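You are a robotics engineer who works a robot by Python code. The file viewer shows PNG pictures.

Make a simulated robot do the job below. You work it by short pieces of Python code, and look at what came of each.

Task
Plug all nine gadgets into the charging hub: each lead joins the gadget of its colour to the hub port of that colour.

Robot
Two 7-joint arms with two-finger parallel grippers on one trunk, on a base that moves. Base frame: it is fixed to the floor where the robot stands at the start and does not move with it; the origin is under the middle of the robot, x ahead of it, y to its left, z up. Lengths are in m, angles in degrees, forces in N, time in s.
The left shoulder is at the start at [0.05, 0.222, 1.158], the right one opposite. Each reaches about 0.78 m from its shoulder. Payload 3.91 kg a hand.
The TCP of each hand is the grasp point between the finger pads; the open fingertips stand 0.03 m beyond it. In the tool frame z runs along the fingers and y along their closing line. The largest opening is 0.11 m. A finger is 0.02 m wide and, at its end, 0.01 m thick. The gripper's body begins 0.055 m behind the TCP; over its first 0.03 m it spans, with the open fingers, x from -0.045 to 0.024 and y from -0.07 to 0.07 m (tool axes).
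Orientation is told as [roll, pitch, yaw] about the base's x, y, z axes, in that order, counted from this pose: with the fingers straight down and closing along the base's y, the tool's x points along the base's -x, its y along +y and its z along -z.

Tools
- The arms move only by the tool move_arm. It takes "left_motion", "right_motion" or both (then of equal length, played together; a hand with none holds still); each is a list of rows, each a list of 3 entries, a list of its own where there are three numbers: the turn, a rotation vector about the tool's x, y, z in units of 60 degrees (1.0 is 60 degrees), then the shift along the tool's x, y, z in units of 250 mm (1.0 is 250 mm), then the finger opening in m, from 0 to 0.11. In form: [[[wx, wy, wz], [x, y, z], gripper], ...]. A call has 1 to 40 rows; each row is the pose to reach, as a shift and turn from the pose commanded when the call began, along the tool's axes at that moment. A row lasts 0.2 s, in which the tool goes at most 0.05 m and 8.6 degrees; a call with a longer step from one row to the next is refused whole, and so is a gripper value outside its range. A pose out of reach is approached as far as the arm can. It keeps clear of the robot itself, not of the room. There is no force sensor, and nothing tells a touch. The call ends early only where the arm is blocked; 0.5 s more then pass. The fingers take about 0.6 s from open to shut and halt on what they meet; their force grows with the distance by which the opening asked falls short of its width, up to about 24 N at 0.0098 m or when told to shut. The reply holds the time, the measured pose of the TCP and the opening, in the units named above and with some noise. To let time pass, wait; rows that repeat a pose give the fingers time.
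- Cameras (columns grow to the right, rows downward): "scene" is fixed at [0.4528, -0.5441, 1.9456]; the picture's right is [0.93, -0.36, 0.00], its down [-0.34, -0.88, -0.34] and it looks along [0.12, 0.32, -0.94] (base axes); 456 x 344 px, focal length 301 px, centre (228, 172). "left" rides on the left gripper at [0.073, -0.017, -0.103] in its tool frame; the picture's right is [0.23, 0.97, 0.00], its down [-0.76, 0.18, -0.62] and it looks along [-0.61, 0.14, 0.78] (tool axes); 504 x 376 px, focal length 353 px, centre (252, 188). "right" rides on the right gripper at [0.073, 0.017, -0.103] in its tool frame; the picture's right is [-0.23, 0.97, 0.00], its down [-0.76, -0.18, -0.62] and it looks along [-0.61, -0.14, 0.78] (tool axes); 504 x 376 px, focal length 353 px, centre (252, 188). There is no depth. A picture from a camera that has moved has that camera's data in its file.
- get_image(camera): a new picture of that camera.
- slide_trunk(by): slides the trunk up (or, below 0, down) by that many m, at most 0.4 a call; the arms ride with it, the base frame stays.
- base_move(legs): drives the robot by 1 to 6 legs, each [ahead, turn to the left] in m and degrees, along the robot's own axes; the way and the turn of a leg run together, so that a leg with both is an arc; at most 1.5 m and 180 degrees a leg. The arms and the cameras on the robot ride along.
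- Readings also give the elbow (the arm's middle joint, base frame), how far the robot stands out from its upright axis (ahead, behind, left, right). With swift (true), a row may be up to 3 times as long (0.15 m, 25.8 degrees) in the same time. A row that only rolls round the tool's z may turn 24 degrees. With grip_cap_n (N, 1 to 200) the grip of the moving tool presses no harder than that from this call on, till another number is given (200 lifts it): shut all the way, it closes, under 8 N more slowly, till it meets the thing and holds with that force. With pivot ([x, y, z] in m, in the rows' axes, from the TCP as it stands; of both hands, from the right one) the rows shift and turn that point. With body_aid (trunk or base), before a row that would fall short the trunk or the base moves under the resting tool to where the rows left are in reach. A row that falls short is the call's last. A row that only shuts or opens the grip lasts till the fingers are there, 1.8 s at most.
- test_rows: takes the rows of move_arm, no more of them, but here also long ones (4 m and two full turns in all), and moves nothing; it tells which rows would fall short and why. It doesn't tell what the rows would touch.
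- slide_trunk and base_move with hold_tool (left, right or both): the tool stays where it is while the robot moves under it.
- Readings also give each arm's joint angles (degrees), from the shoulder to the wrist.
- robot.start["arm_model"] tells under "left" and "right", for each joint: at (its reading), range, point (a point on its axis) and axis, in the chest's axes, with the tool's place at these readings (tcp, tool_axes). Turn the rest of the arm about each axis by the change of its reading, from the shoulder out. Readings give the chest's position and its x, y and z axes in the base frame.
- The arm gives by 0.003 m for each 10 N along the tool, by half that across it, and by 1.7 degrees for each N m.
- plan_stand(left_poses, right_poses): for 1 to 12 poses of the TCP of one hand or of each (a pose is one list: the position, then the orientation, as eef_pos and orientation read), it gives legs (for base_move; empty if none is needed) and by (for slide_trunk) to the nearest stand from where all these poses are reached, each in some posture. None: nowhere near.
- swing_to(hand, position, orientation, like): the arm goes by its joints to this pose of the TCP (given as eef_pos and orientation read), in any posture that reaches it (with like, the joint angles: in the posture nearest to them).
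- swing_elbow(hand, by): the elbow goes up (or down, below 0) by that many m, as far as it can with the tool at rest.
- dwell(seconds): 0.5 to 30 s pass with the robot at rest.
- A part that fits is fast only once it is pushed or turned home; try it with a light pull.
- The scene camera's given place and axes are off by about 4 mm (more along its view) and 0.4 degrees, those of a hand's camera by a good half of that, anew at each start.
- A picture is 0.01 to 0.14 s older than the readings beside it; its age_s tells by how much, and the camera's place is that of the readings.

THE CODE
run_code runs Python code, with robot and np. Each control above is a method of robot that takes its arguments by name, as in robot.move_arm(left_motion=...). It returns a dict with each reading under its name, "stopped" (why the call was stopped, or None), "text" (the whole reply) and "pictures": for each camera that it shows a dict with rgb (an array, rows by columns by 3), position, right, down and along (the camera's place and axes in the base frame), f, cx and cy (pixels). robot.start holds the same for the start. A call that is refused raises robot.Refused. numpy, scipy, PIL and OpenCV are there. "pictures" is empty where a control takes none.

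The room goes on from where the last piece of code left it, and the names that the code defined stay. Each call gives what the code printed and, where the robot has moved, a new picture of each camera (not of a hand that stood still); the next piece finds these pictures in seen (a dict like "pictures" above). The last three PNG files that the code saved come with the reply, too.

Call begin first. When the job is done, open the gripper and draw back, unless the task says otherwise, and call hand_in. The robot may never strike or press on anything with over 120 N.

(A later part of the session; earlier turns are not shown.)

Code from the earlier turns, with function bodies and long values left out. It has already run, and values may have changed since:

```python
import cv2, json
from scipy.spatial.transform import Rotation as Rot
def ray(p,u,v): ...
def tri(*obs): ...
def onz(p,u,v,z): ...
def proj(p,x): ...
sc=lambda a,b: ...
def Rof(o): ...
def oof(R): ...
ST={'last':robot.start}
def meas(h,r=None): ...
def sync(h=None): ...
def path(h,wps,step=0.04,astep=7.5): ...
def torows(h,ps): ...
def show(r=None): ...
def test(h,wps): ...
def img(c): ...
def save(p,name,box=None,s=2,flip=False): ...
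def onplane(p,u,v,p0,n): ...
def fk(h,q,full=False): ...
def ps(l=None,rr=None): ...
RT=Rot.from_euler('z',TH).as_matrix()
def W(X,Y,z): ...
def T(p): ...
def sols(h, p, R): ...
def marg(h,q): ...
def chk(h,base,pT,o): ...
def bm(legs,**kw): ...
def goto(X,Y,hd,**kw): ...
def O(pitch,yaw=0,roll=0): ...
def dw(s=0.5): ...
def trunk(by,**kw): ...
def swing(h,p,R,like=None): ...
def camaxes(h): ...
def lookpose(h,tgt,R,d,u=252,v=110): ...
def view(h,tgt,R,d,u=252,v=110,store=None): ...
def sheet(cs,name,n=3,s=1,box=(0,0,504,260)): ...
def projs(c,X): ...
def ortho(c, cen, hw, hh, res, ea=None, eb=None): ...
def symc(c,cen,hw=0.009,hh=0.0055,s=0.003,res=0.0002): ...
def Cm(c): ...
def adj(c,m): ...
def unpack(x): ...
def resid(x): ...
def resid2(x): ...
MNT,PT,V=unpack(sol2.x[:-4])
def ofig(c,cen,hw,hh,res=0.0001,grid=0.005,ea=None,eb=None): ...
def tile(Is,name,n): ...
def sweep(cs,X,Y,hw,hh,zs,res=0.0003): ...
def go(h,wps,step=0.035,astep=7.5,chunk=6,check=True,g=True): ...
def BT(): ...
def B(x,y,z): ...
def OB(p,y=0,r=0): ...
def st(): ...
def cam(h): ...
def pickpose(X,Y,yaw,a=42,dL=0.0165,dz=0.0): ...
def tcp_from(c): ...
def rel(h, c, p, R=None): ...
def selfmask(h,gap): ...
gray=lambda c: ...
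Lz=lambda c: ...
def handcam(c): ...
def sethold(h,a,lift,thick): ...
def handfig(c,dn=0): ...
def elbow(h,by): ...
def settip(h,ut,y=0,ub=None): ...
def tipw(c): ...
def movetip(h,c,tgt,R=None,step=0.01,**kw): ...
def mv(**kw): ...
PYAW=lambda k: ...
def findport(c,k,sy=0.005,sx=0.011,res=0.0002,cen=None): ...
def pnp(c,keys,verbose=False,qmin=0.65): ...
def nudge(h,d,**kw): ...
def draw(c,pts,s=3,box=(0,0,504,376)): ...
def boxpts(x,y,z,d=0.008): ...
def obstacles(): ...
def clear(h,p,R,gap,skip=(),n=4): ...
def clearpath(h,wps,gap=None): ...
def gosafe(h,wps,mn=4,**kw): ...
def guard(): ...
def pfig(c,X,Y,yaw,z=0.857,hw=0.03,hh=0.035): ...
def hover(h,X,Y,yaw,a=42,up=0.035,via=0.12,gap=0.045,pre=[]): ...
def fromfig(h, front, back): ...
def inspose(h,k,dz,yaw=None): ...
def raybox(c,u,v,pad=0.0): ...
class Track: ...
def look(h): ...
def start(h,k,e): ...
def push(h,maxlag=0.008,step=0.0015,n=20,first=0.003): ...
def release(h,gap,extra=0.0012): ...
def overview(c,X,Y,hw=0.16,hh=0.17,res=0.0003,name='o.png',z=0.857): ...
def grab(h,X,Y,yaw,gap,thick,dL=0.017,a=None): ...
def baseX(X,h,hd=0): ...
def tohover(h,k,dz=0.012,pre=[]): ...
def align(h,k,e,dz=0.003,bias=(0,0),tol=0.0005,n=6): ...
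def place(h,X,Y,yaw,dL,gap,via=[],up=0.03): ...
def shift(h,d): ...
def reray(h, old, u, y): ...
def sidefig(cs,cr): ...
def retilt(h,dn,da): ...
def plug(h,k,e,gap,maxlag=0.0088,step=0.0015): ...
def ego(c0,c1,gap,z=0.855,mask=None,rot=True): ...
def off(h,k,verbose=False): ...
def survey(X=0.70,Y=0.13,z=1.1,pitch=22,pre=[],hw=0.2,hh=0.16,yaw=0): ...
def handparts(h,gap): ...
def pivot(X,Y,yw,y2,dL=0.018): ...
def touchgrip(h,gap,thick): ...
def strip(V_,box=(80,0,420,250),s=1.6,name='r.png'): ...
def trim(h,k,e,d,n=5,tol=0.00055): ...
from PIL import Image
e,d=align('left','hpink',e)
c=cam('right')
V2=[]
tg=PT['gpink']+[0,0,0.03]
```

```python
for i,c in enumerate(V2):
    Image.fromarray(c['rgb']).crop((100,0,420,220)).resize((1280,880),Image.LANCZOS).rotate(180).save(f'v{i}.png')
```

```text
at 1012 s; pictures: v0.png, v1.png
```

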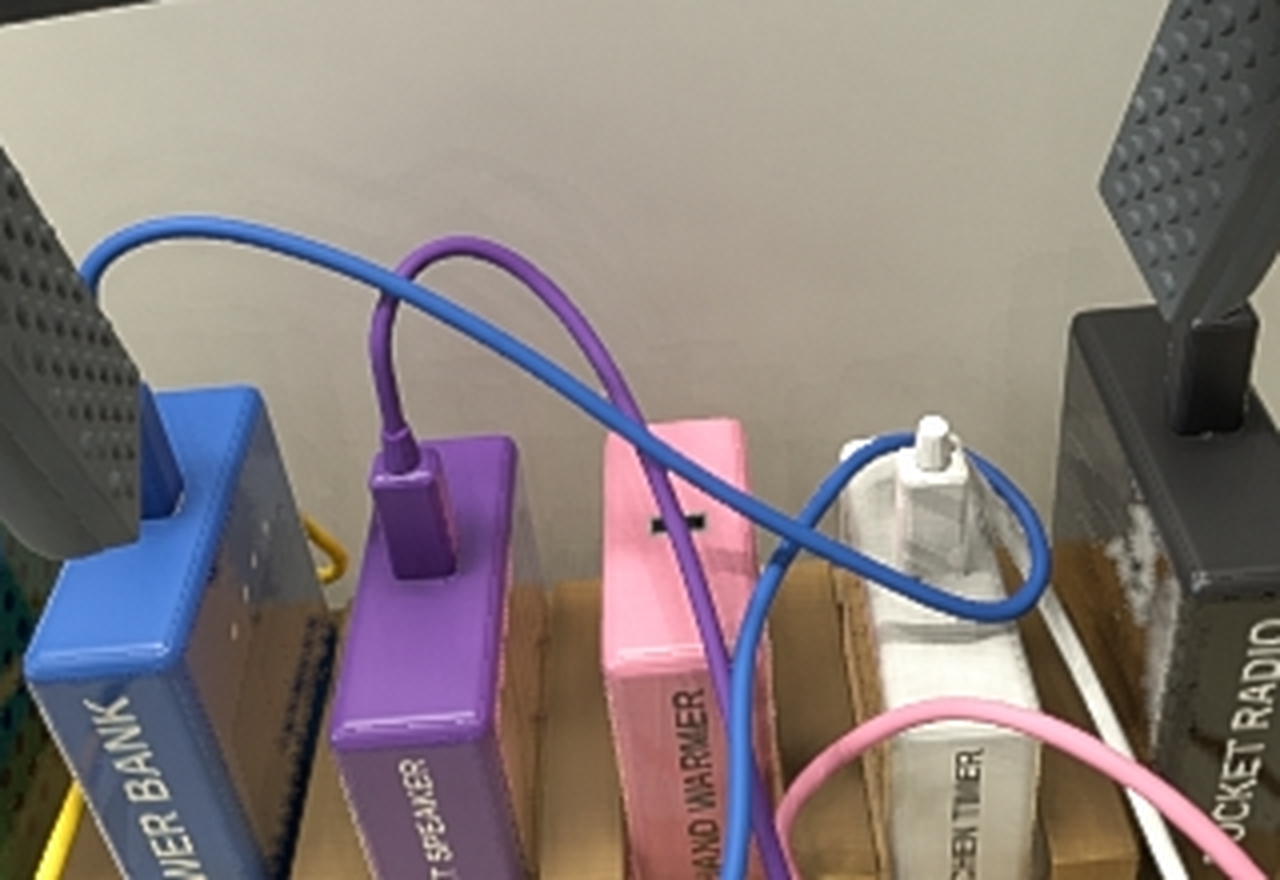

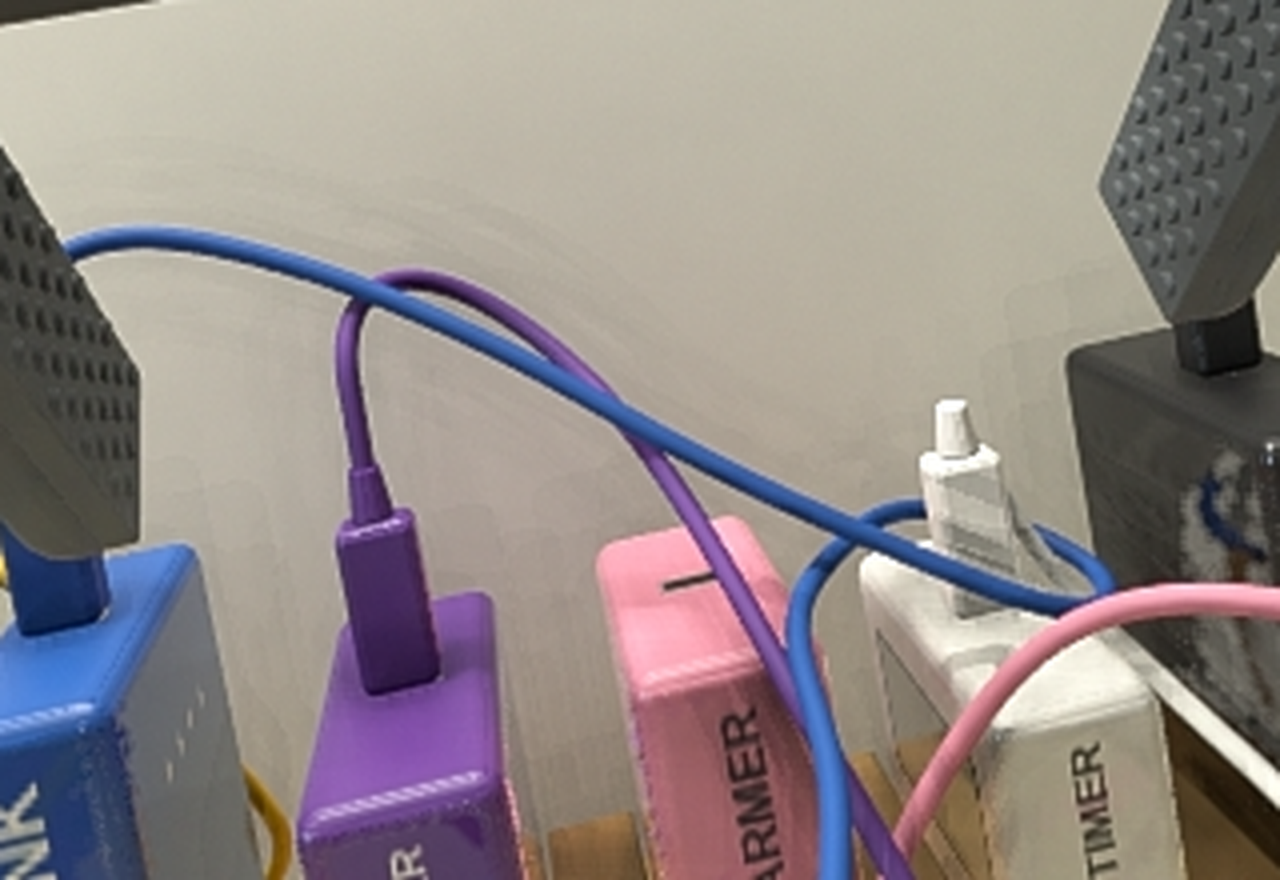

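```python
def unf(q,box=(100,0,420,220),s=4): return box[2]-q[0]/s-0.5,box[3]-q[1]/s-0.5
def curve(c0,P0,c1,P1,**kw):
    P1=np.array(P1,float);t=np.linspace(0,len(P1)-1,400);Q=np.c_[np.interp(t,range(len(P1)),P1[:,0]),np.interp(t,range(len(P1)),P1[:,1])]
    for q in P0:
        u,v=unf(q,**kw);best=None
        a=c0['position'];da=c0['along']+c0['right']*(u-c0['cx'])/c0['f']+c0['down']*(v-c0['cy'])/c0['f']
        for r in Q:
            u1,v1=unf(r,**kw);b=c1['position'];db=c1['along']+c1['right']*(u1-c1['cx'])/c1['f']+c1['down']*(v1-c1['cy'])/c1['f']
            s_,*_=np.linalg.lstsq(np.c_[da,-db],b-a,rcond=None);X=a+da*s_[0];er=np.linalg.norm(X-b-db*s_[1])
            if best is None or er<best[0]:best=(er,X,r)
        print(q,np.round(T(best[1]-PT['gpink'])*1e3,1),round(best[0]*1e3,1),best[2].round())
print('port');curve(V2[0],[(678,523)],V2[1],[(692,580),(693,580)])
print('purple');curve(V2[0],[(465,243),(560,300),(620,400),(680,525),(720,670),(770,830)],V2[1],[(380,282),(420,275),(500,310),(600,395),(680,495),(720,570),(790,690),(860,800),(900,875)])
print('blue');curve(V2[0],[(190,228),(300,250),(400,288),(520,352),(640,435),(720,487),(800,535),(900,585),(1000,610)],V2[1],[(75,252),(150,238),(270,258),(380,293),(500,348),(620,410),(860,535),(960,580),(1060,605)])
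print('blue2');curve(V2[0],[(880,445),(820,500),(765,590),(742,700),(738,850)],V2[1],[(920,510),(870,520),(815,570),(798,640),(815,720),(832,800),(830,880)])
```

```text
port
(678, 523) [-2.5  0.9  1.6] 1.1 [692. 580.]
purple
(465, 243) [16.3 32.8 53.2] 0.0 [420. 275.]
(560, 300) [13.5 17.8 41.4] 0.2 [525. 331.]
(620, 400) [-2.4  8.4 31.7] 0.0 [604. 400.]
(680, 525) [-17.1   0.   16.8] 0.0 [689. 512.]
(720, 670) [-35.7  -4.6   3.9] 0.1 [763. 644.]
(770, 830) [-54.7 -10.1  -9.2] 0.0 [862. 803.]
blue
(190, 228) [ 6.4 73.9 67.8] 0.1 [126. 242.]
(300, 250) [ 4.6 56.9 62.9] 0.0 [247. 254.]
(400, 288) [ 2.2 41.8 55.4] 0.1 [357. 286.]
(520, 352) [-2.1 23.6 43.6] 0.1 [489. 343.]
(640, 435) [-9.5  5.3 30.2] 0.2 [633. 417.]
(720, 487) [-13.5  -7.1  21. ] 0.2 [729. 467.]
(800, 535) [-16.5 -19.6  11.5] 0.1 [825. 517.]
(900, 585) [-18.5 -36.1  -0.4] 0.0 [950. 575.]
(1000, 610) [-18.2 -53.5  -9.2] 1.3 [1060.  605.]
blue2
(880, 445) [ 17.6 -38.5  -3.6] 0.0 [894. 515.]
(820, 500) [  2.3 -25.1  -0.8] 0.0 [841. 547.]
(765, 590) [-10.8 -13.5  -8. ] 0.0 [798. 639.]
(742, 700) [-43.8  -7.6   7.2] 0.2 [798. 639.]
(738, 850) [-62.9  -5.1  -0. ] 0.0 [827. 774.]
at 1012 s; pictures: none, as the robot has not moved
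```

```python
V3=[]
tg=W(0.745,-0.22,0.92)
for R,d in [(O(-25,0),0.30),(O(5,25),0.30)]:
    p=lookpose('right',tg,R,d,252,110);print(T(p),clear('right',p,R,0.11))
    gosafe('right',[(W(0.70,-0.25,1.08),O(-30,0)),(p,R,0.11)] if not V3 else [(p,R,0.11)]);dw();V3.append(cam('right'))
for i,c in enumerate(V3):
    Image.fromarray(c['rgb']).crop((100,0,420,220)).resize((1280,880),Image.LANCZOS).rotate(180).save(f'v{i}.png')
```

```text
[ 0.6245 -0.2071  1.0475] [(91.4, 'fing', 'plughblue'), (91.6, 'fing', 'plughblack'), (91.6, 'fing', 'plughyellow'), (95.4, 'fing', 'plughpurple')]
[ 0.7028 -0.2255  1.0907] [(108.4, 'flange', 'wall'), (109.5, 'box', 'wall'), (111.1, 'fing', 'pluggblack'), (112.4, 'fing', 'gblack')]
at 1016 s; pictures: scene, right, v0.png, v1.png
```

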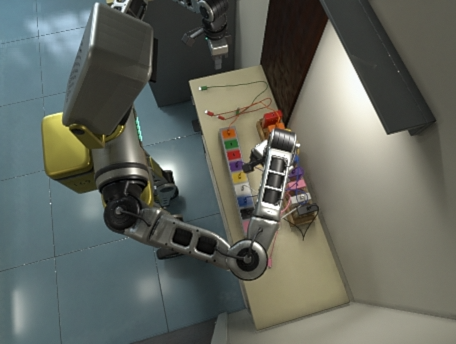

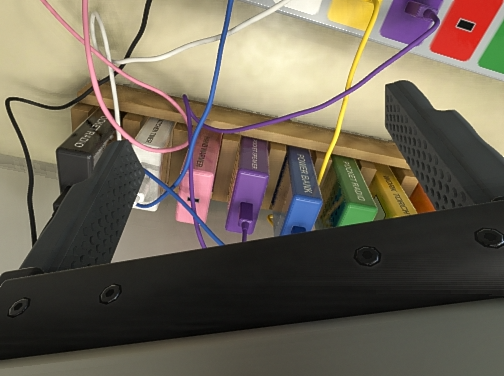

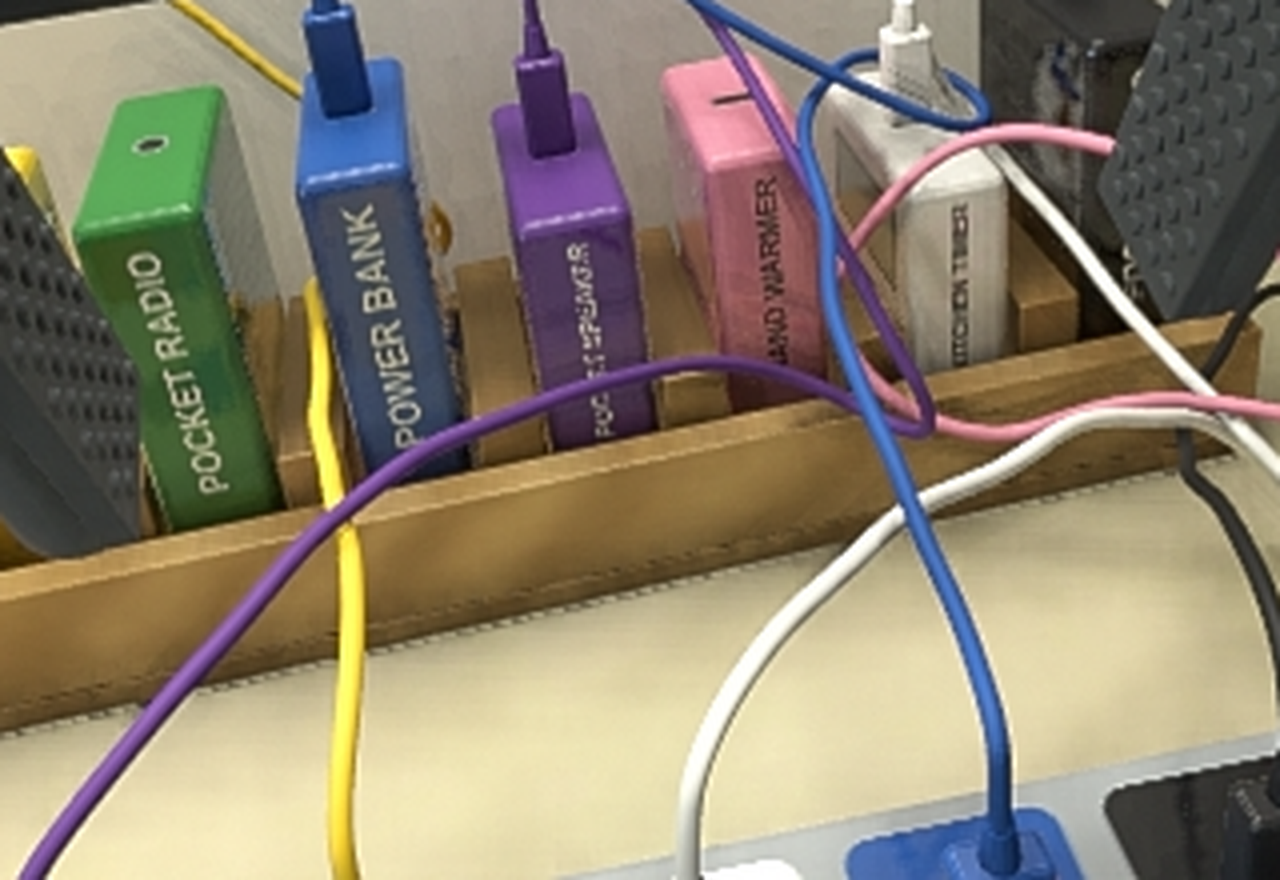

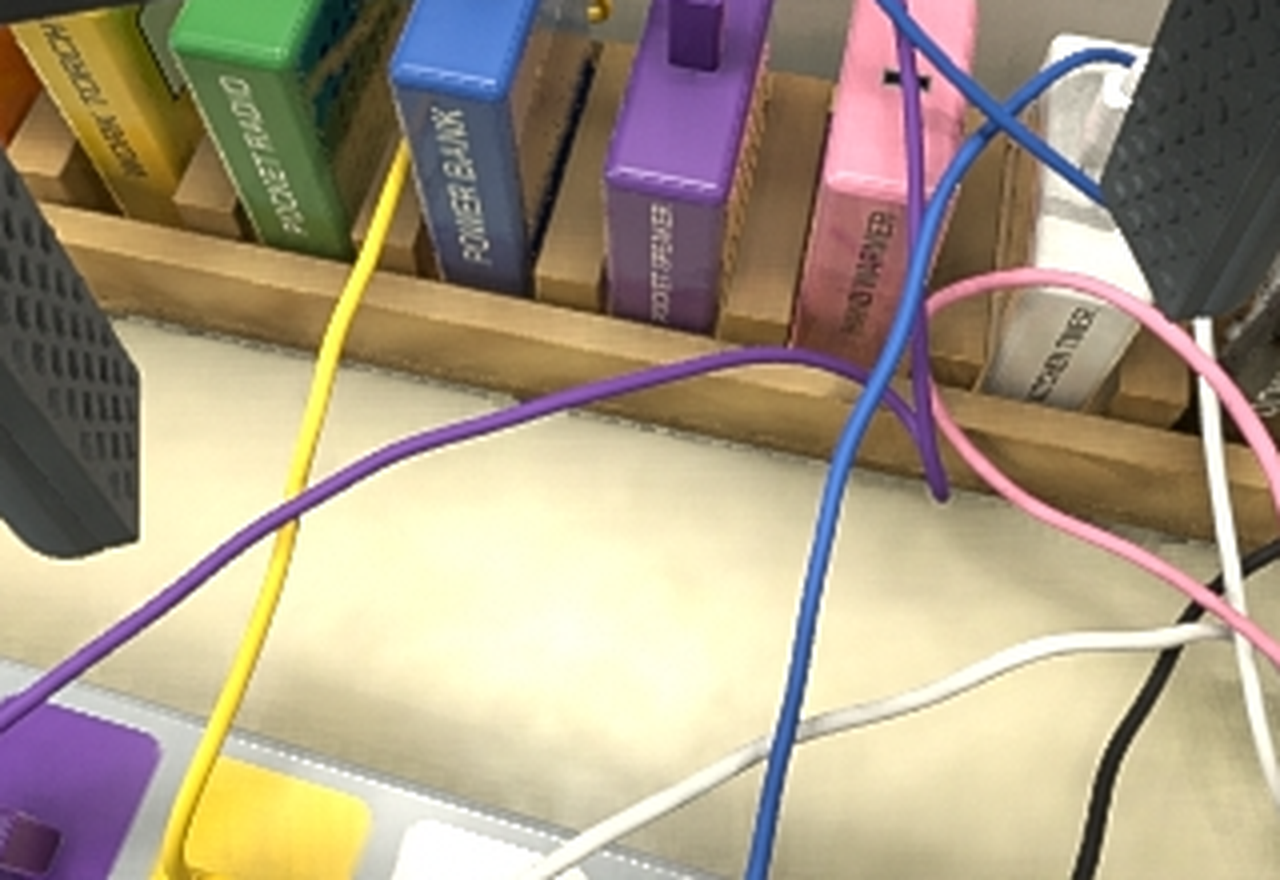

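```python
print(T(PT['gpink']))
print('purple');curve(V3[0],[(100,790),(200,665),(340,512),(450,440),(570,392),(700,365),(800,378),(925,428)],V3[1],[(0,720),(150,610),(290,510),(400,450),(520,412),(650,380),(780,355),(860,375),(915,425),(940,495)])
print('blue2');curve(V3[0],[(808,140),(825,230),(835,300),(870,410),(915,510),(970,640),(1000,740)],V3[1],[(1040,80),(980,140),(935,210),(912,300),(875,390),(838,470),(815,600),(790,740),(758,875)])
print('yellow');curve(V3[0],[(315,300),(322,420),(345,540),(348,680),(343,820)],V3[1],[(405,150),(365,260),(330,350),(305,460),(280,570),(240,690),(185,810),(170,870)])
```

```text
[ 0.8226 -0.2549  0.9571]
purple
(100, 790) [-158.8  133.2   -9.5] 0.0 [ 14. 710.]
(200, 665) [-144.6  119.4   -4.4] 0.1 [115. 636.]
(340, 512) [-118.8   98.3   -2.8] 0.1 [285. 514.]
(450, 440) [-99.3  79.4  -7.8] 0.1 [422. 443.]
(570, 392) [-81.9  55.6 -15.7] 0.2 [569. 400.]
(700, 365) [-59.6  25.3 -32.2] 0.0 [736. 363.]
(800, 378) [-48.1  -0.  -50.4] 0.1 [850. 373.]
(925, 428) [-69.6 -22.9 -54.7] 0.1 [938. 490.]
blue2
(808, 140) [-27.7 -11.    1.1] 0.0 [948. 189.]
(825, 230) [-54.3  -6.4  -7.4] 0.0 [904. 319.]
(835, 300) [-87.7   1.8  -2.6] 0.0 [843. 460.]
(870, 410) [-109.2    2.3  -13.4] 0.1 [816. 592.]
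(915, 510) [-133.5    2.7  -16.6] 0.1 [791. 734.]
(970, 640) [-156.2    2.1  -24.4] 2.3 [758. 875.]
(1000, 740) [-155.3   -3.5  -50.4] 7.3 [758. 875.]
yellow
(315, 300) [-34.  106.  -12.4] 1.6 [405. 150.]
(322, 420) [-84.1 103.   -8.6] 0.0 [331. 348.]
(345, 540) [-117.7   98.9   -9.8] 0.0 [291. 520.]
(348, 680) [-138.7  100.5  -20.1] 0.0 [254. 648.]
(343, 820) [-169.1  100.2  -14.9] 0.0 [181. 825.]
at 1016 s; pictures: none, as the robot has not moved
```

```python
GP=T(PT['gpink'])
def G(x,y,z): return W(*(GP+np.array([x,y,z])*1e-3))
def lean(R,a): return Rot.from_rotvec(RT@np.array([0,np.radians(a),0])).as_matrix()@R
Rb=lean(O(0,75),-15);print(T(Rb[:,2]))
tipoff=lambda R,d=0.024:-R[:,2]*d
pb=G(-16,-20,12)+tipoff(Rb)
print(clear('right',pb,Rb,0.014,n=6))
print(test('right',[(pb+[0,0,0.08],Rb,0.014),(pb,Rb)]))
gosafe('right',[(pb+[0,0,0.08],Rb,0.016),(pb+[0,0,0.035],Rb)],step=0.02);dw();c=cam('right')
def mark(c,pts,name='o.png',box=(100,0,420,220),s=4):
    im=cv2.resize(c['rgb'][box[1]:box[3],box[0]:box[2]],None,fx=s,fy=s,interpolation=cv2.INTER_CUBIC)
    for X in pts:
        u,v=proj(c,X)[:2];cv2.circle(im,(int((u+0.5-box[0])*s),int((v+0.5-box[1])*s)),4,(0,255,0),-1)
    Image.fromarray(im).rotate(180).save(name)
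mark(c,[G(-16.5,-19.6,11.5),G(-13.5,-7.1,21),G(-18.5,-36,0),G(0,0,0),G(-17,0,17)]);st()
```

```text
[ 0.2588  0.     -0.9659]
[(2.4, 'fing', 'gpink'), (4.2, 'fing', 'pluggwhite'), (18.1, 'fing', 'gwhite'), (32.6, 'rail', 'wall'), (39.2, 'fing', 'gpurple'), (43.0, 'box', 'wall')]
every row is in reach
left [0.6472 0.1576 1.1783] [ 0.1 -0.3 -0.1] 0.0242 [110.0, 55.6, -88.5, 114.0, 107.7, -101.6, 60.2] elb [0.4926 0.3918 1.3016]
right [ 0.8006 -0.2743  1.0298] [-14.3  -3.9  75.6] 0.0165 [87.9, 43.7, -92.4, 92.6, 77.0, -76.6, -24.3] elb [ 0.5476 -0.4768  1.2297]
base [ 0.2692 -0.0602 -0.1   ] chest z 1.2402 t 1020.2
at 1020 s; pictures: scene, right, o.png
```

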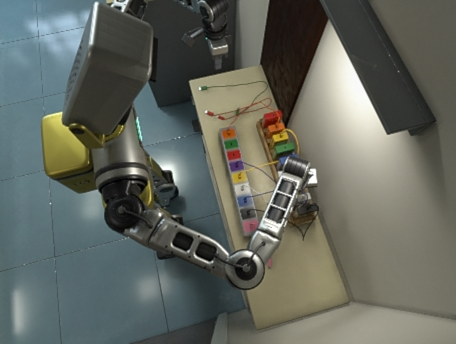

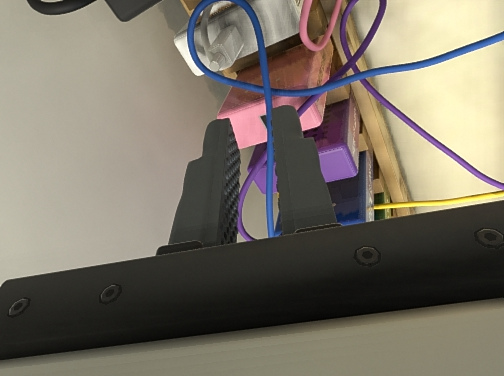

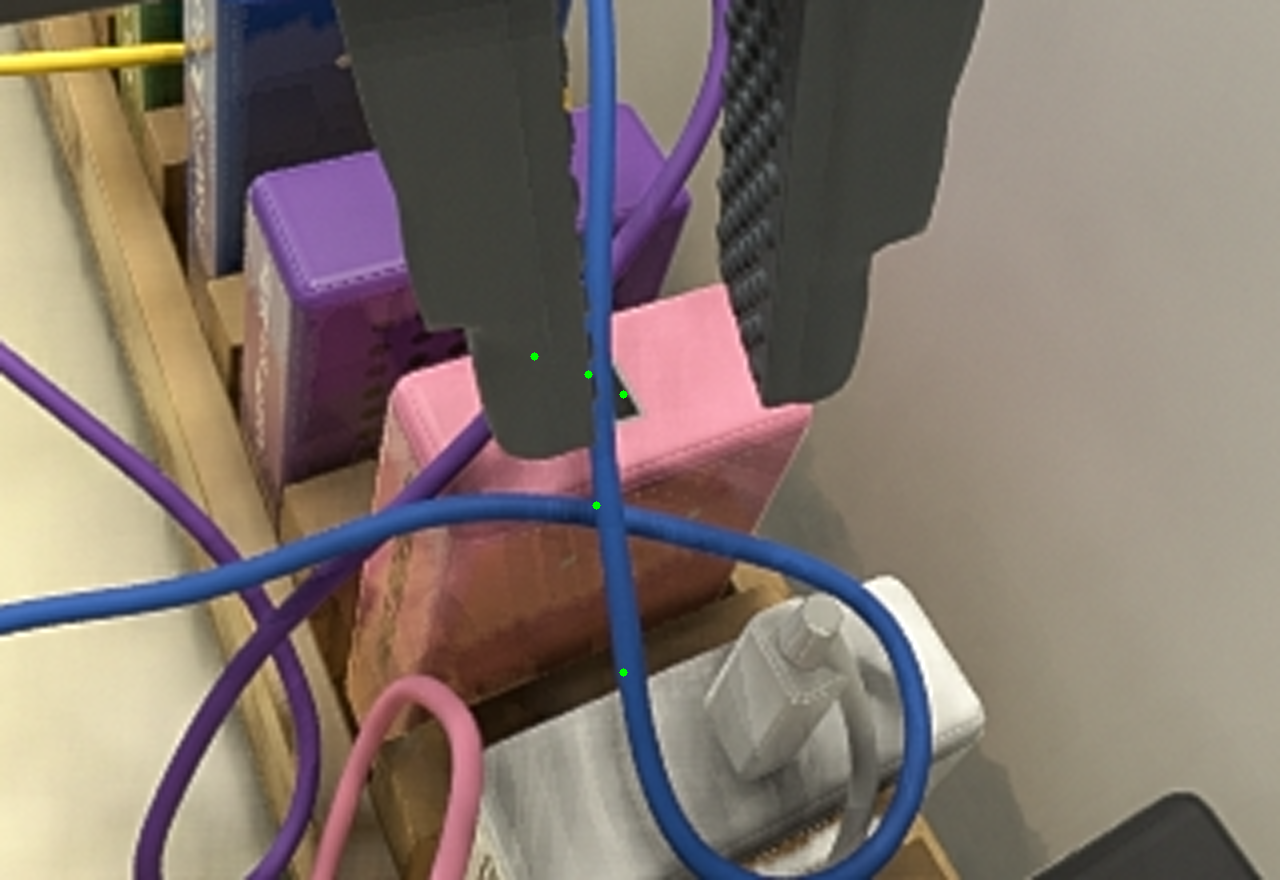

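```python
pb=G(-15.5,-18,15)+tipoff(Rb)
print(clear('right',pb,Rb,0.014,n=3))
go('right',[(pb+[0,0,0.015],Rb,0.014),(pb,Rb)],step=0.008);dw();c0=cam('right')
mv(right=[(None,None,0.0)]);dw();print(ST['last']['right_finger_gap']);c1=cam('right')
go('right',[(pb+[0,0,0.03],Rb)],step=0.008);dw();c2=cam('right')
strip([c0,c1,c2],(130,0,390,220),2.2)
```

```text
[(5.4, 'fing', 'gpink'), (6.2, 'fing', 'pluggwhite'), (21.6, 'fing', 'gwhite')]
0.0024
at 1025 s; pictures: scene, right, r.png
```

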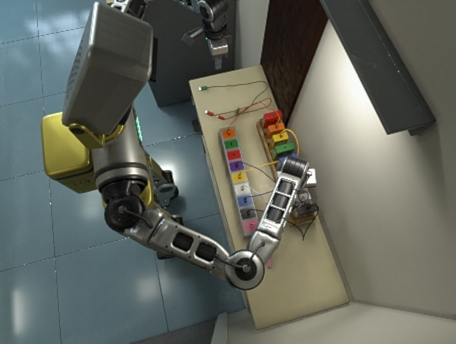

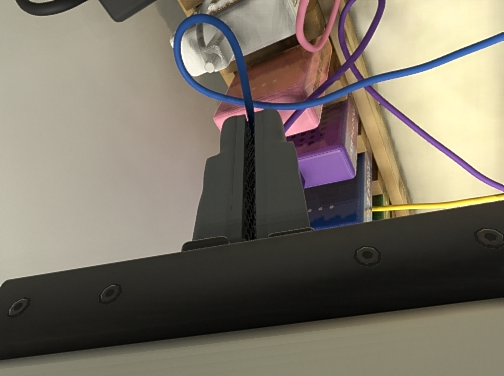

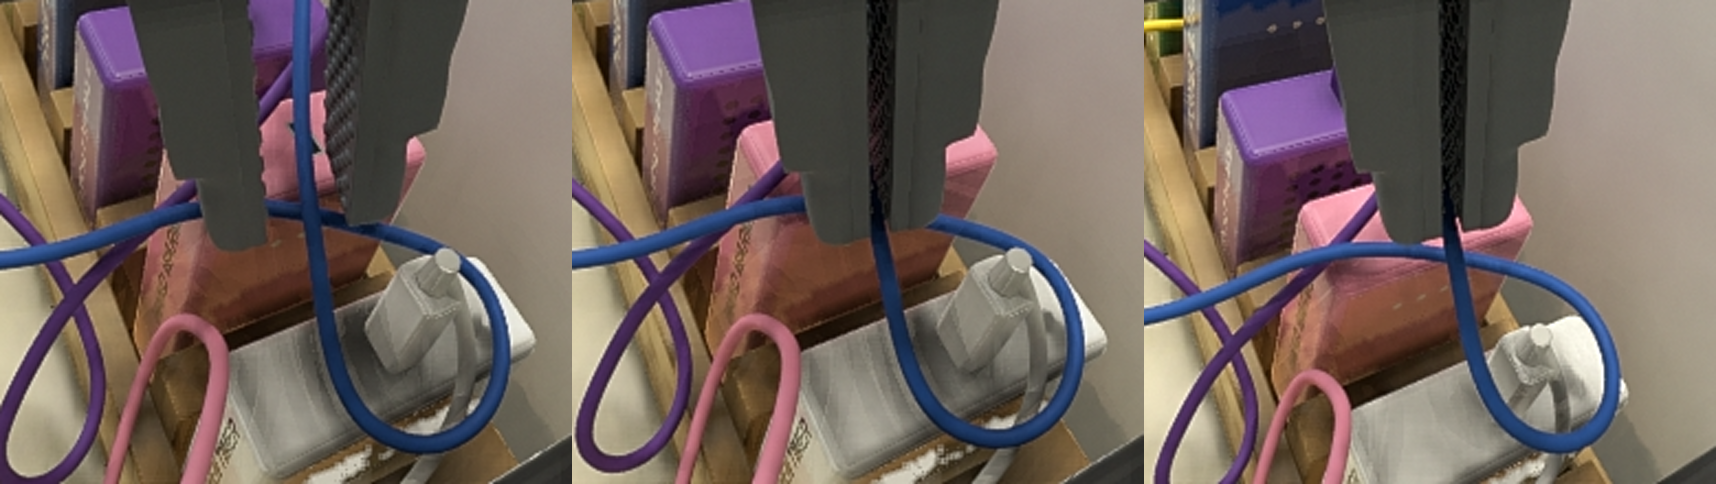

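```python
V_=[]
go('right',[(G(-18,-14,75)+tipoff(Rb),Rb)],step=0.008);dw();V_.append(cam('right'))
go('right',[(G(-50,10,75)+tipoff(Rb),Rb)],step=0.008);dw();V_.append(cam('right'))
gosafe('right',[(G(-80,60,45)+tipoff(Rb),Rb)],step=0.008);dw();V_.append(cam('right'))
strip(V_,(100,0,460,240),1.6)
```

```text
at 1032 s; pictures: scene, right, r.png
```

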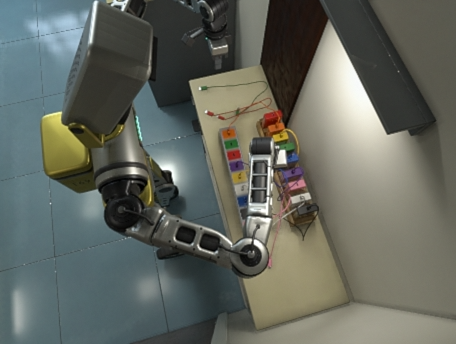

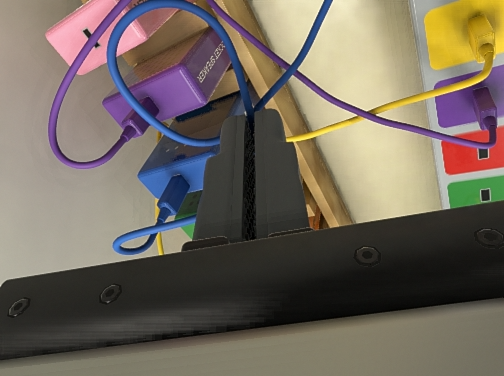

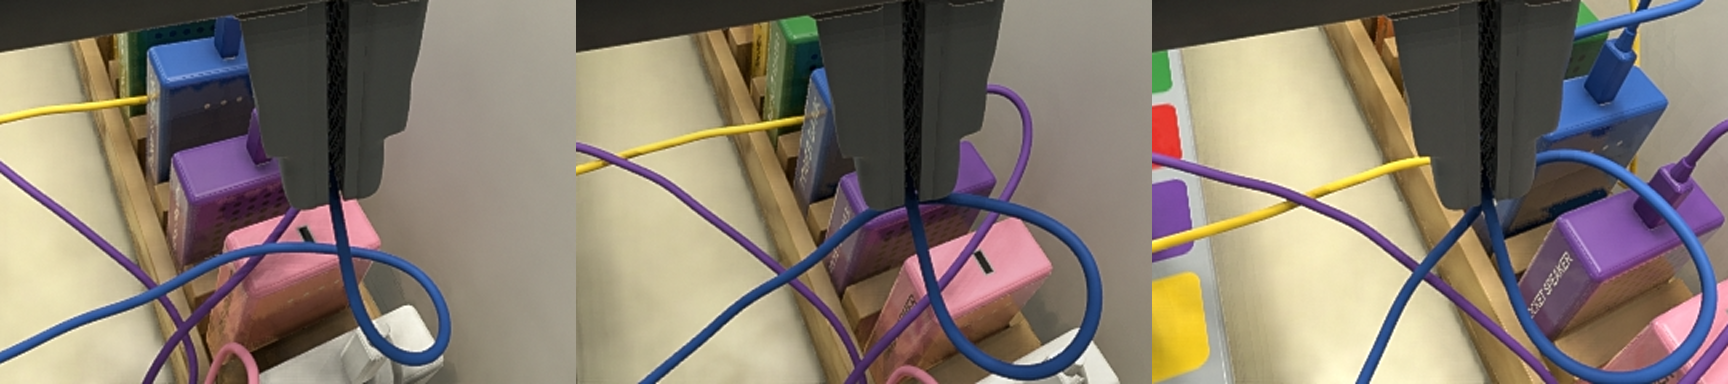

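```python
gosafe('right',[(G(-102,60,25)+tipoff(Rb),Rb),(G(-100,60,5)+tipoff(Rb),Rb)],step=0.008);dw()
mv(right=[(None,None,0.016)]);dw()
go('right',[(G(-105,60,75)+tipoff(Rb),Rb)],step=0.012);dw()
V2=[]
tg=PT['gpink']+W(-0.02,0.02,0.01)
for R,d in [(O(-10,25),0.27),(O(-35,0),0.27)]:
    p=lookpose('right',tg,R,d,252,120);print(T(p),clear('right',p,R,0.11))
    gosafe('right',[(p,R,0.11)]);dw();V2.append(cam('right'))
for i,c in enumerate(V2):
    Image.fromarray(c['rgb']).crop((100,0,420,220)).resize((1280,880),Image.LANCZOS).rotate(180).save(f'v{i}.png')
```

```text
[ 0.7328 -0.255   1.0928] [(77.7, 'fing', 'pluggblack'), (95.3, 'fing', 'gblack'), (95.9, 'box', 'wall'), (97.5, 'fing', 'pluggwhite')]
[ 0.6844 -0.2236  1.0507] [(97.8, 'fing', 'gblue'), (101.7, 'fing', 'ggreen'), (104.2, 'fing', 'plughyellow'), (105.7, 'fing', 'gblack')]
at 1042 s; pictures: scene, right, v0.png, v1.png
```

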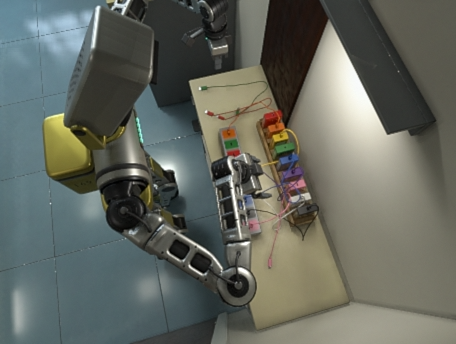

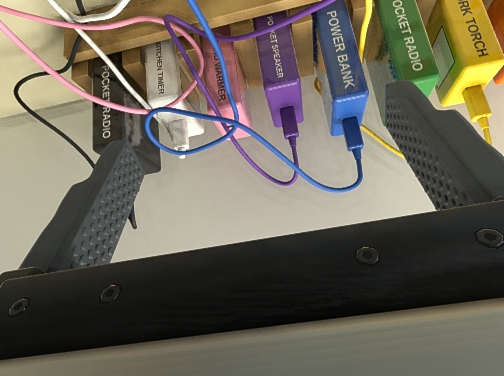

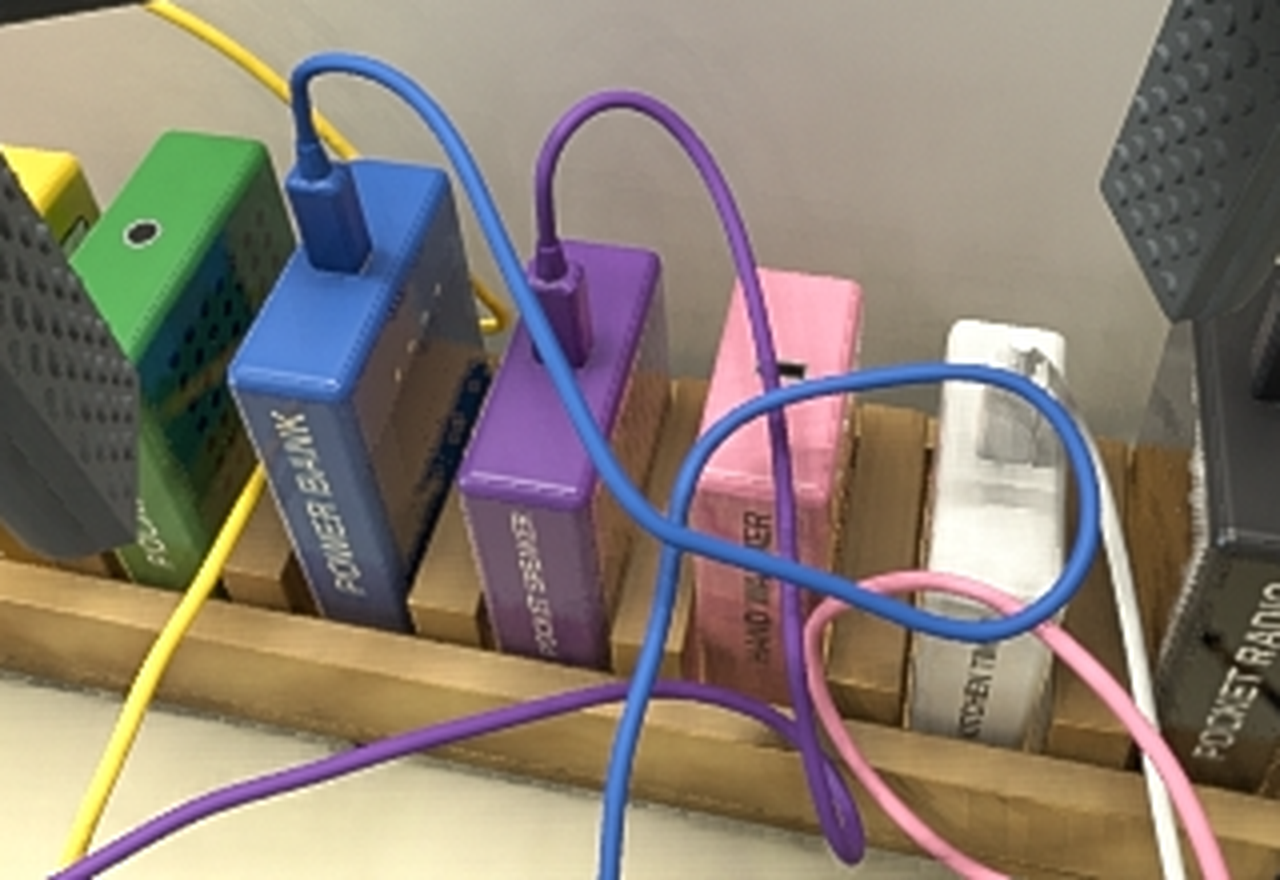

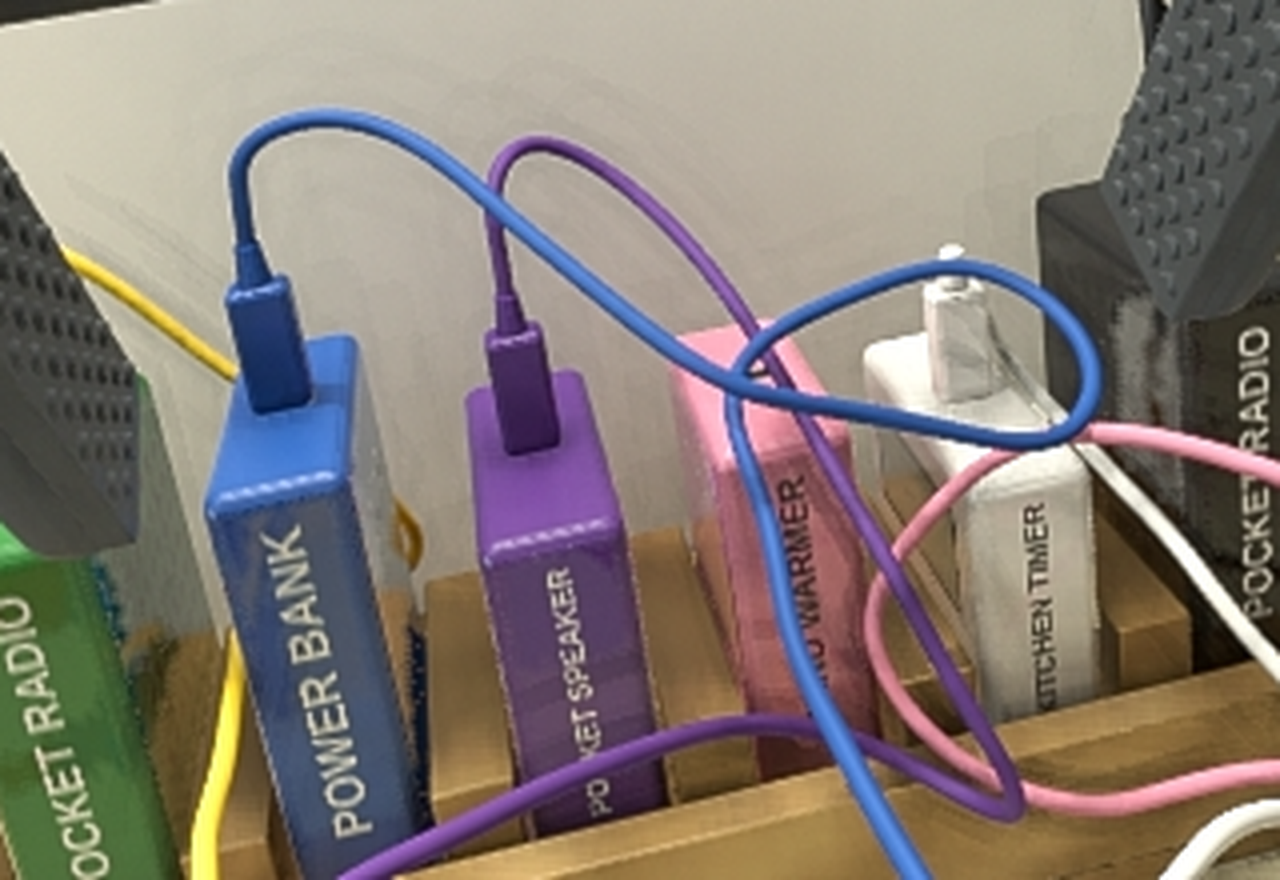

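```python
print('port');curve(V2[0],[(782,371)],V2[1],[(757,371),(758,371)])
print('blue main');curve(V2[0],[(420,100),(500,250),(570,390),(620,480),(675,535),(790,570),(880,605),(980,630),(1060,595)],V2[1],[(330,118),(400,135),(490,200),(580,275),(670,345),(735,383),(850,408),(950,432),(1030,440),(1080,415),(1092,370)])
print('blue back');curve(V2[0],[(1090,500),(1050,405),(960,372),(860,380),(775,398),(705,445),(680,510),(660,620),(620,760)],V2[1],[(1092,380),(1070,320),(1020,280),(950,267),(870,285),(790,325),(745,360),(735,410),(760,490),(785,610),(830,720),(920,875)])
print('purple');curve(V2[0],[(620,100),(700,160),(745,270),(772,390),(785,520),(795,660),(830,830)],V2[1],[(510,155),(545,143),(610,175),(690,245),(760,335),(820,440),(890,560),(960,690),(1015,790)])
```

```text
port
(782, 371) [-4.8 -0.1  4.4] 1.3 [757. 371.]
blue main
(420, 100) [-8.  63.9 69.3] 0.1 [374. 129.]
(500, 250) [-29.2  44.3  56.8] 0.2 [502. 210.]
(570, 390) [-45.2  29.1  43. ] 0.0 [612. 300.]
(620, 480) [-55.2  18.8  34.9] 0.1 [690. 357.]
(675, 535) [-60.    9.   29.2] 0.2 [759. 388.]
(790, 570) [-56.7  -9.2  18.9] 0.2 [867. 412.]
(880, 605) [-55.6 -24.2  11. ] 0.1 [953. 432.]
(980, 630) [-54.2 -41.    6.1] 0.0 [1044.  433.]
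(1060, 595) [-49.8 -53.   13.5] 0.3 [1092.  370.]
blue back
(1090, 500) [-30.8 -57.8  13.9] 0.0 [1070.  320.]
(1050, 405) [-15.1 -50.3  18.6] 0.0 [998. 276.]
(960, 372) [-12.6 -33.9  21.2] 0.0 [914. 275.]
(860, 380) [-17.8 -16.2  21.5] 0.0 [837. 301.]
(775, 398) [-22.3  -1.4  18.6] 0.0 [771. 340.]
(705, 445) [-39.    8.3  24.7] 1.3 [745. 361.]
(680, 510) [-59.9   7.9  36.4] 0.0 [762. 347.]
(660, 620) [-63.7  11.6   8.5] 0.0 [765. 516.]
(620, 760) [-85.3  13.7   2.6] 0.1 [793. 630.]
purple
(620, 100) [15.7 34.7 53.3] 0.0 [535. 147.]
(700, 160) [12.5 18.8 43. ] 0.0 [620. 184.]
(745, 270) [-3.1  7.4 30.8] 0.2 [698. 255.]
(772, 390) [-19.9  -0.4  17.6] 0.1 [763. 340.]
(785, 520) [-37.2  -5.6   2.8] 0.1 [824. 446.]
(795, 660) [-56.5 -10.5 -10.6] 0.1 [891. 562.]
(830, 830) [-73.1 -19.7 -38.2] 0.0 [990. 744.]
at 1042 s; pictures: none, as the robot has not moved
```

```python
Rp=O(-22,25)
pp=G(-4,7,30)+tipoff(Rp,0.023);p2=G(-10,25,14)+tipoff(Rp,0.023)
print(clear('right',pp,Rp,0.018,n=3),clear('right',p2,Rp,0.003,n=3),clear('right',p2,Rp,0.008,n=3))
gosafe('right',[(pp-Rp[:,2]*0.06,Rp,0.018),(pp-Rp[:,2]*0.025,Rp)],step=0.02);dw();c=cam('right')
mark(c,[G(-3.1,7.4,30.8),G(12.5,18.8,43),G(-19.9,-0.4,17.6),G(0,0,0)]);st()
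```

```text
[(8.7, 'fing', 'pluggpurple'), (20.4, 'fing', 'gpink'), (24.2, 'fing', 'pluggwhite')] [(0.1, 'fing', 'pluggpurple'), (4.4, 'fing', 'gpink'), (9.5, 'fing', 'gpurple')] [(-0.3, 'fing', 'pluggpurple'), (4.4, 'fing', 'gpink'), (9.5, 'fing', 'gpurple')]
left [0.6472 0.1576 1.1783] [ 0.1 -0.2 -0.1] 0.0242 [110.6, 55.3, -88.1, 113.5, 108.4, -102.3, 60.2] elb [0.4936 0.3915 1.2984]
right [ 0.8026 -0.2566  1.0329] [  0.1 -21.9  25.1] 0.0181 [86.5, 47.2, -90.0, 96.5, 77.8, -67.9, 26.4] elb [ 0.5362 -0.4902  1.2215]
base [ 0.2692 -0.0602 -0.1   ] chest z 1.2348 t 1046.3
at 1046 s; pictures: scene, right, o.png
```

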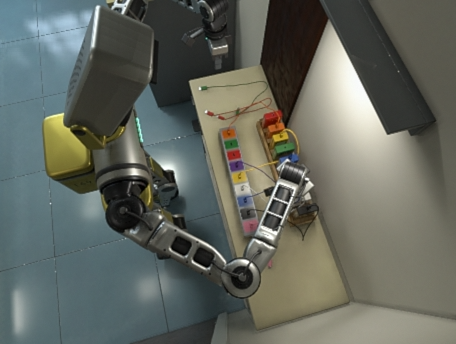

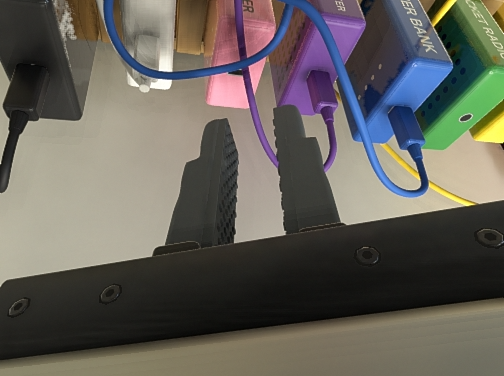

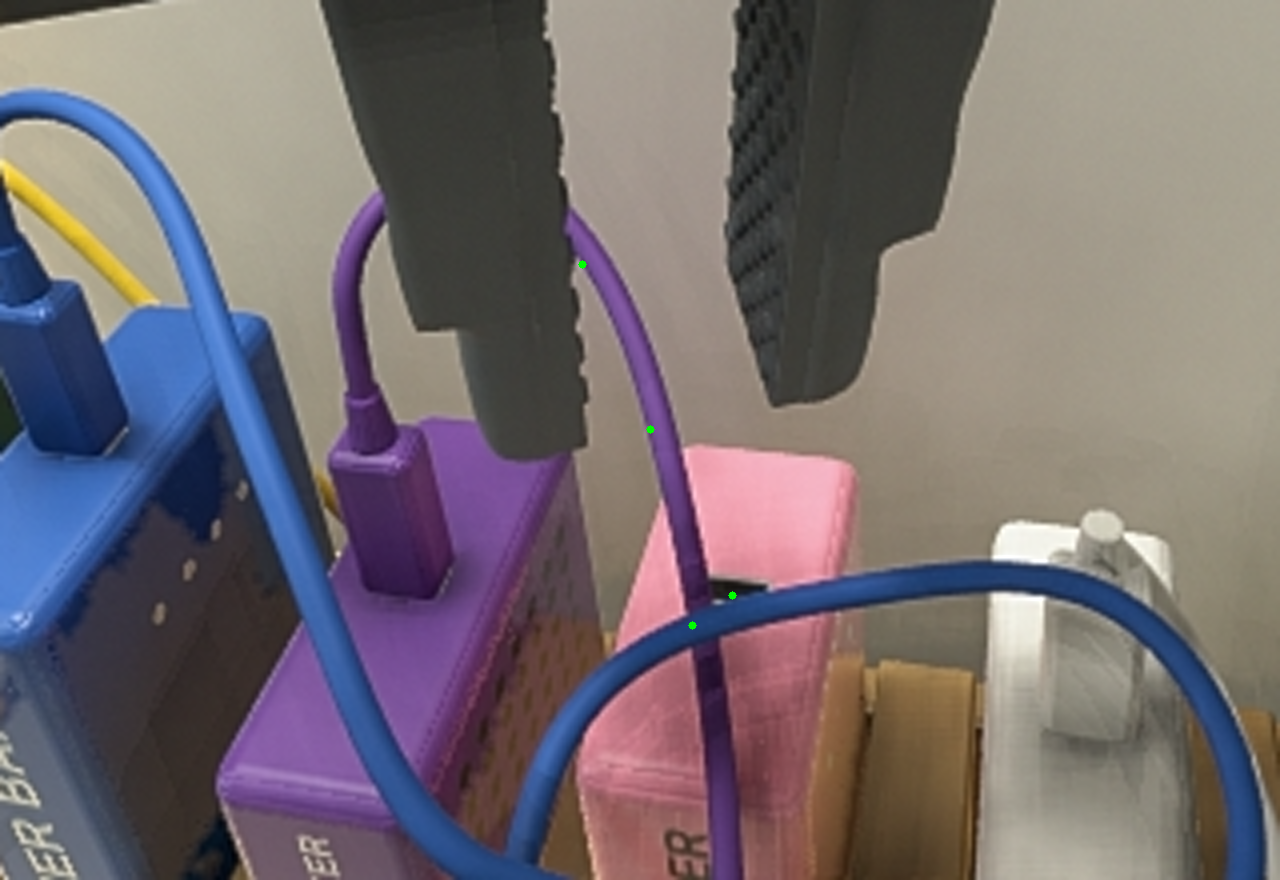

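```python
Rq=O(-22,-8);p2=G(-15,20,16)+tipoff(Rq,0.023);print(clear('right',p2,Rq,0.008,n=3))
go('right',[(pp,Rp)],step=0.008);mv(right=[(None,None,0.0)]);dw();print(ST['last']['right_finger_gap']);V_=[cam('right')]
go('right',[(G(-10,19,32)+tipoff(Rq,0.023),Rq)],step=0.006,astep=5);dw();V_.append(cam('right'))
go('right',[(p2,Rq)],step=0.006);dw();V_.append(cam('right'))
strip(V_,(100,0,400,200),2)
```

```text
[(4.9, 'fing', 'pluggpurple'), (6.4, 'fing', 'gpink'), (11.5, 'fing', 'gpurple')]
0.0028
at 1053 s; pictures: scene, right, r.png
```

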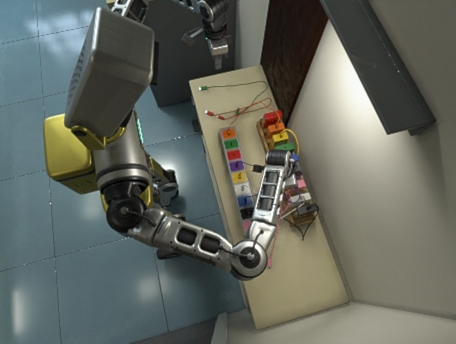

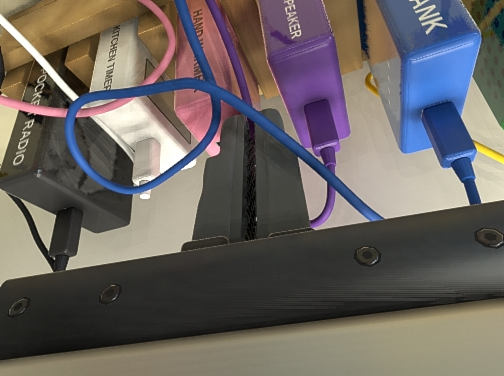

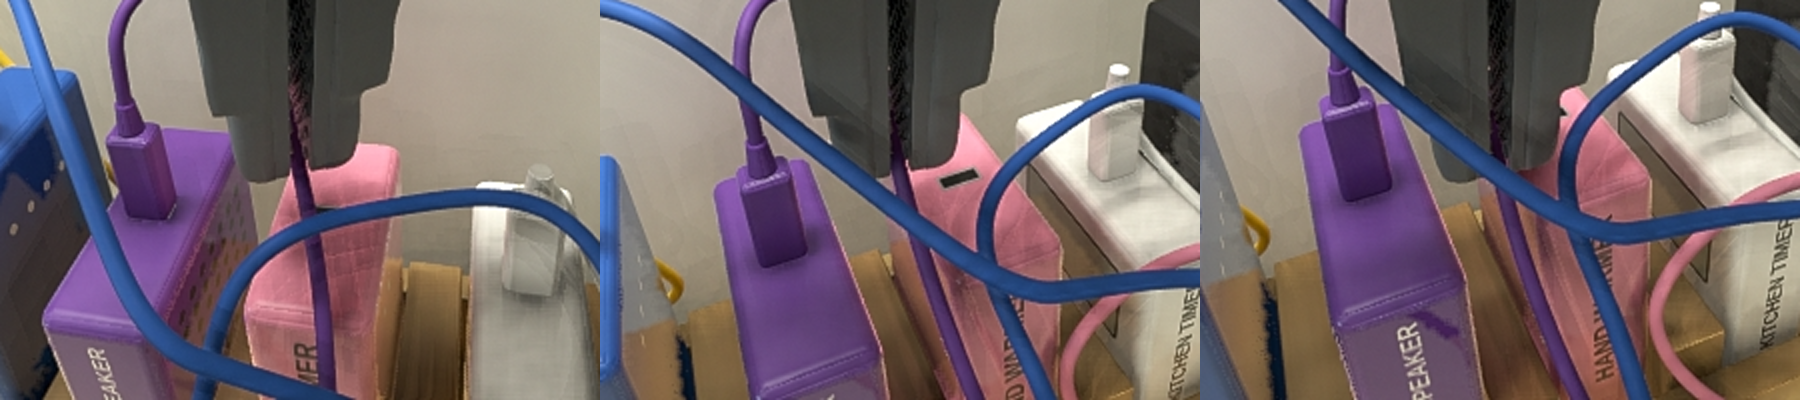

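```python
mv(right=[(None,None,0.008)]);dw()
go('right',[(p2+[0,0,0.02],Rq),(p2+W(-0.01,-0.005,0.075),Rq)],step=0.008);dw()
def two(tg=PT['gpink']+W(-0.02,0.01,0.01),RS=[(O(-10,25),0.27),(O(-35,0),0.27)]):
    V=[]
    for R,d in RS:
        p=lookpose('right',tg,R,d,252,120)
        gosafe('right',[(p,R,0.11)]);dw();V.append(cam('right'))
    for i,c in enumerate(V):
        Image.fromarray(c['rgb']).crop((100,0,420,220)).resize((1280,880),Image.LANCZOS).rotate(180).save(f'v{i}.png')
    return V
V2=two()
```

```text
at 1061 s; pictures: scene, right, v0.png, v1.png
```

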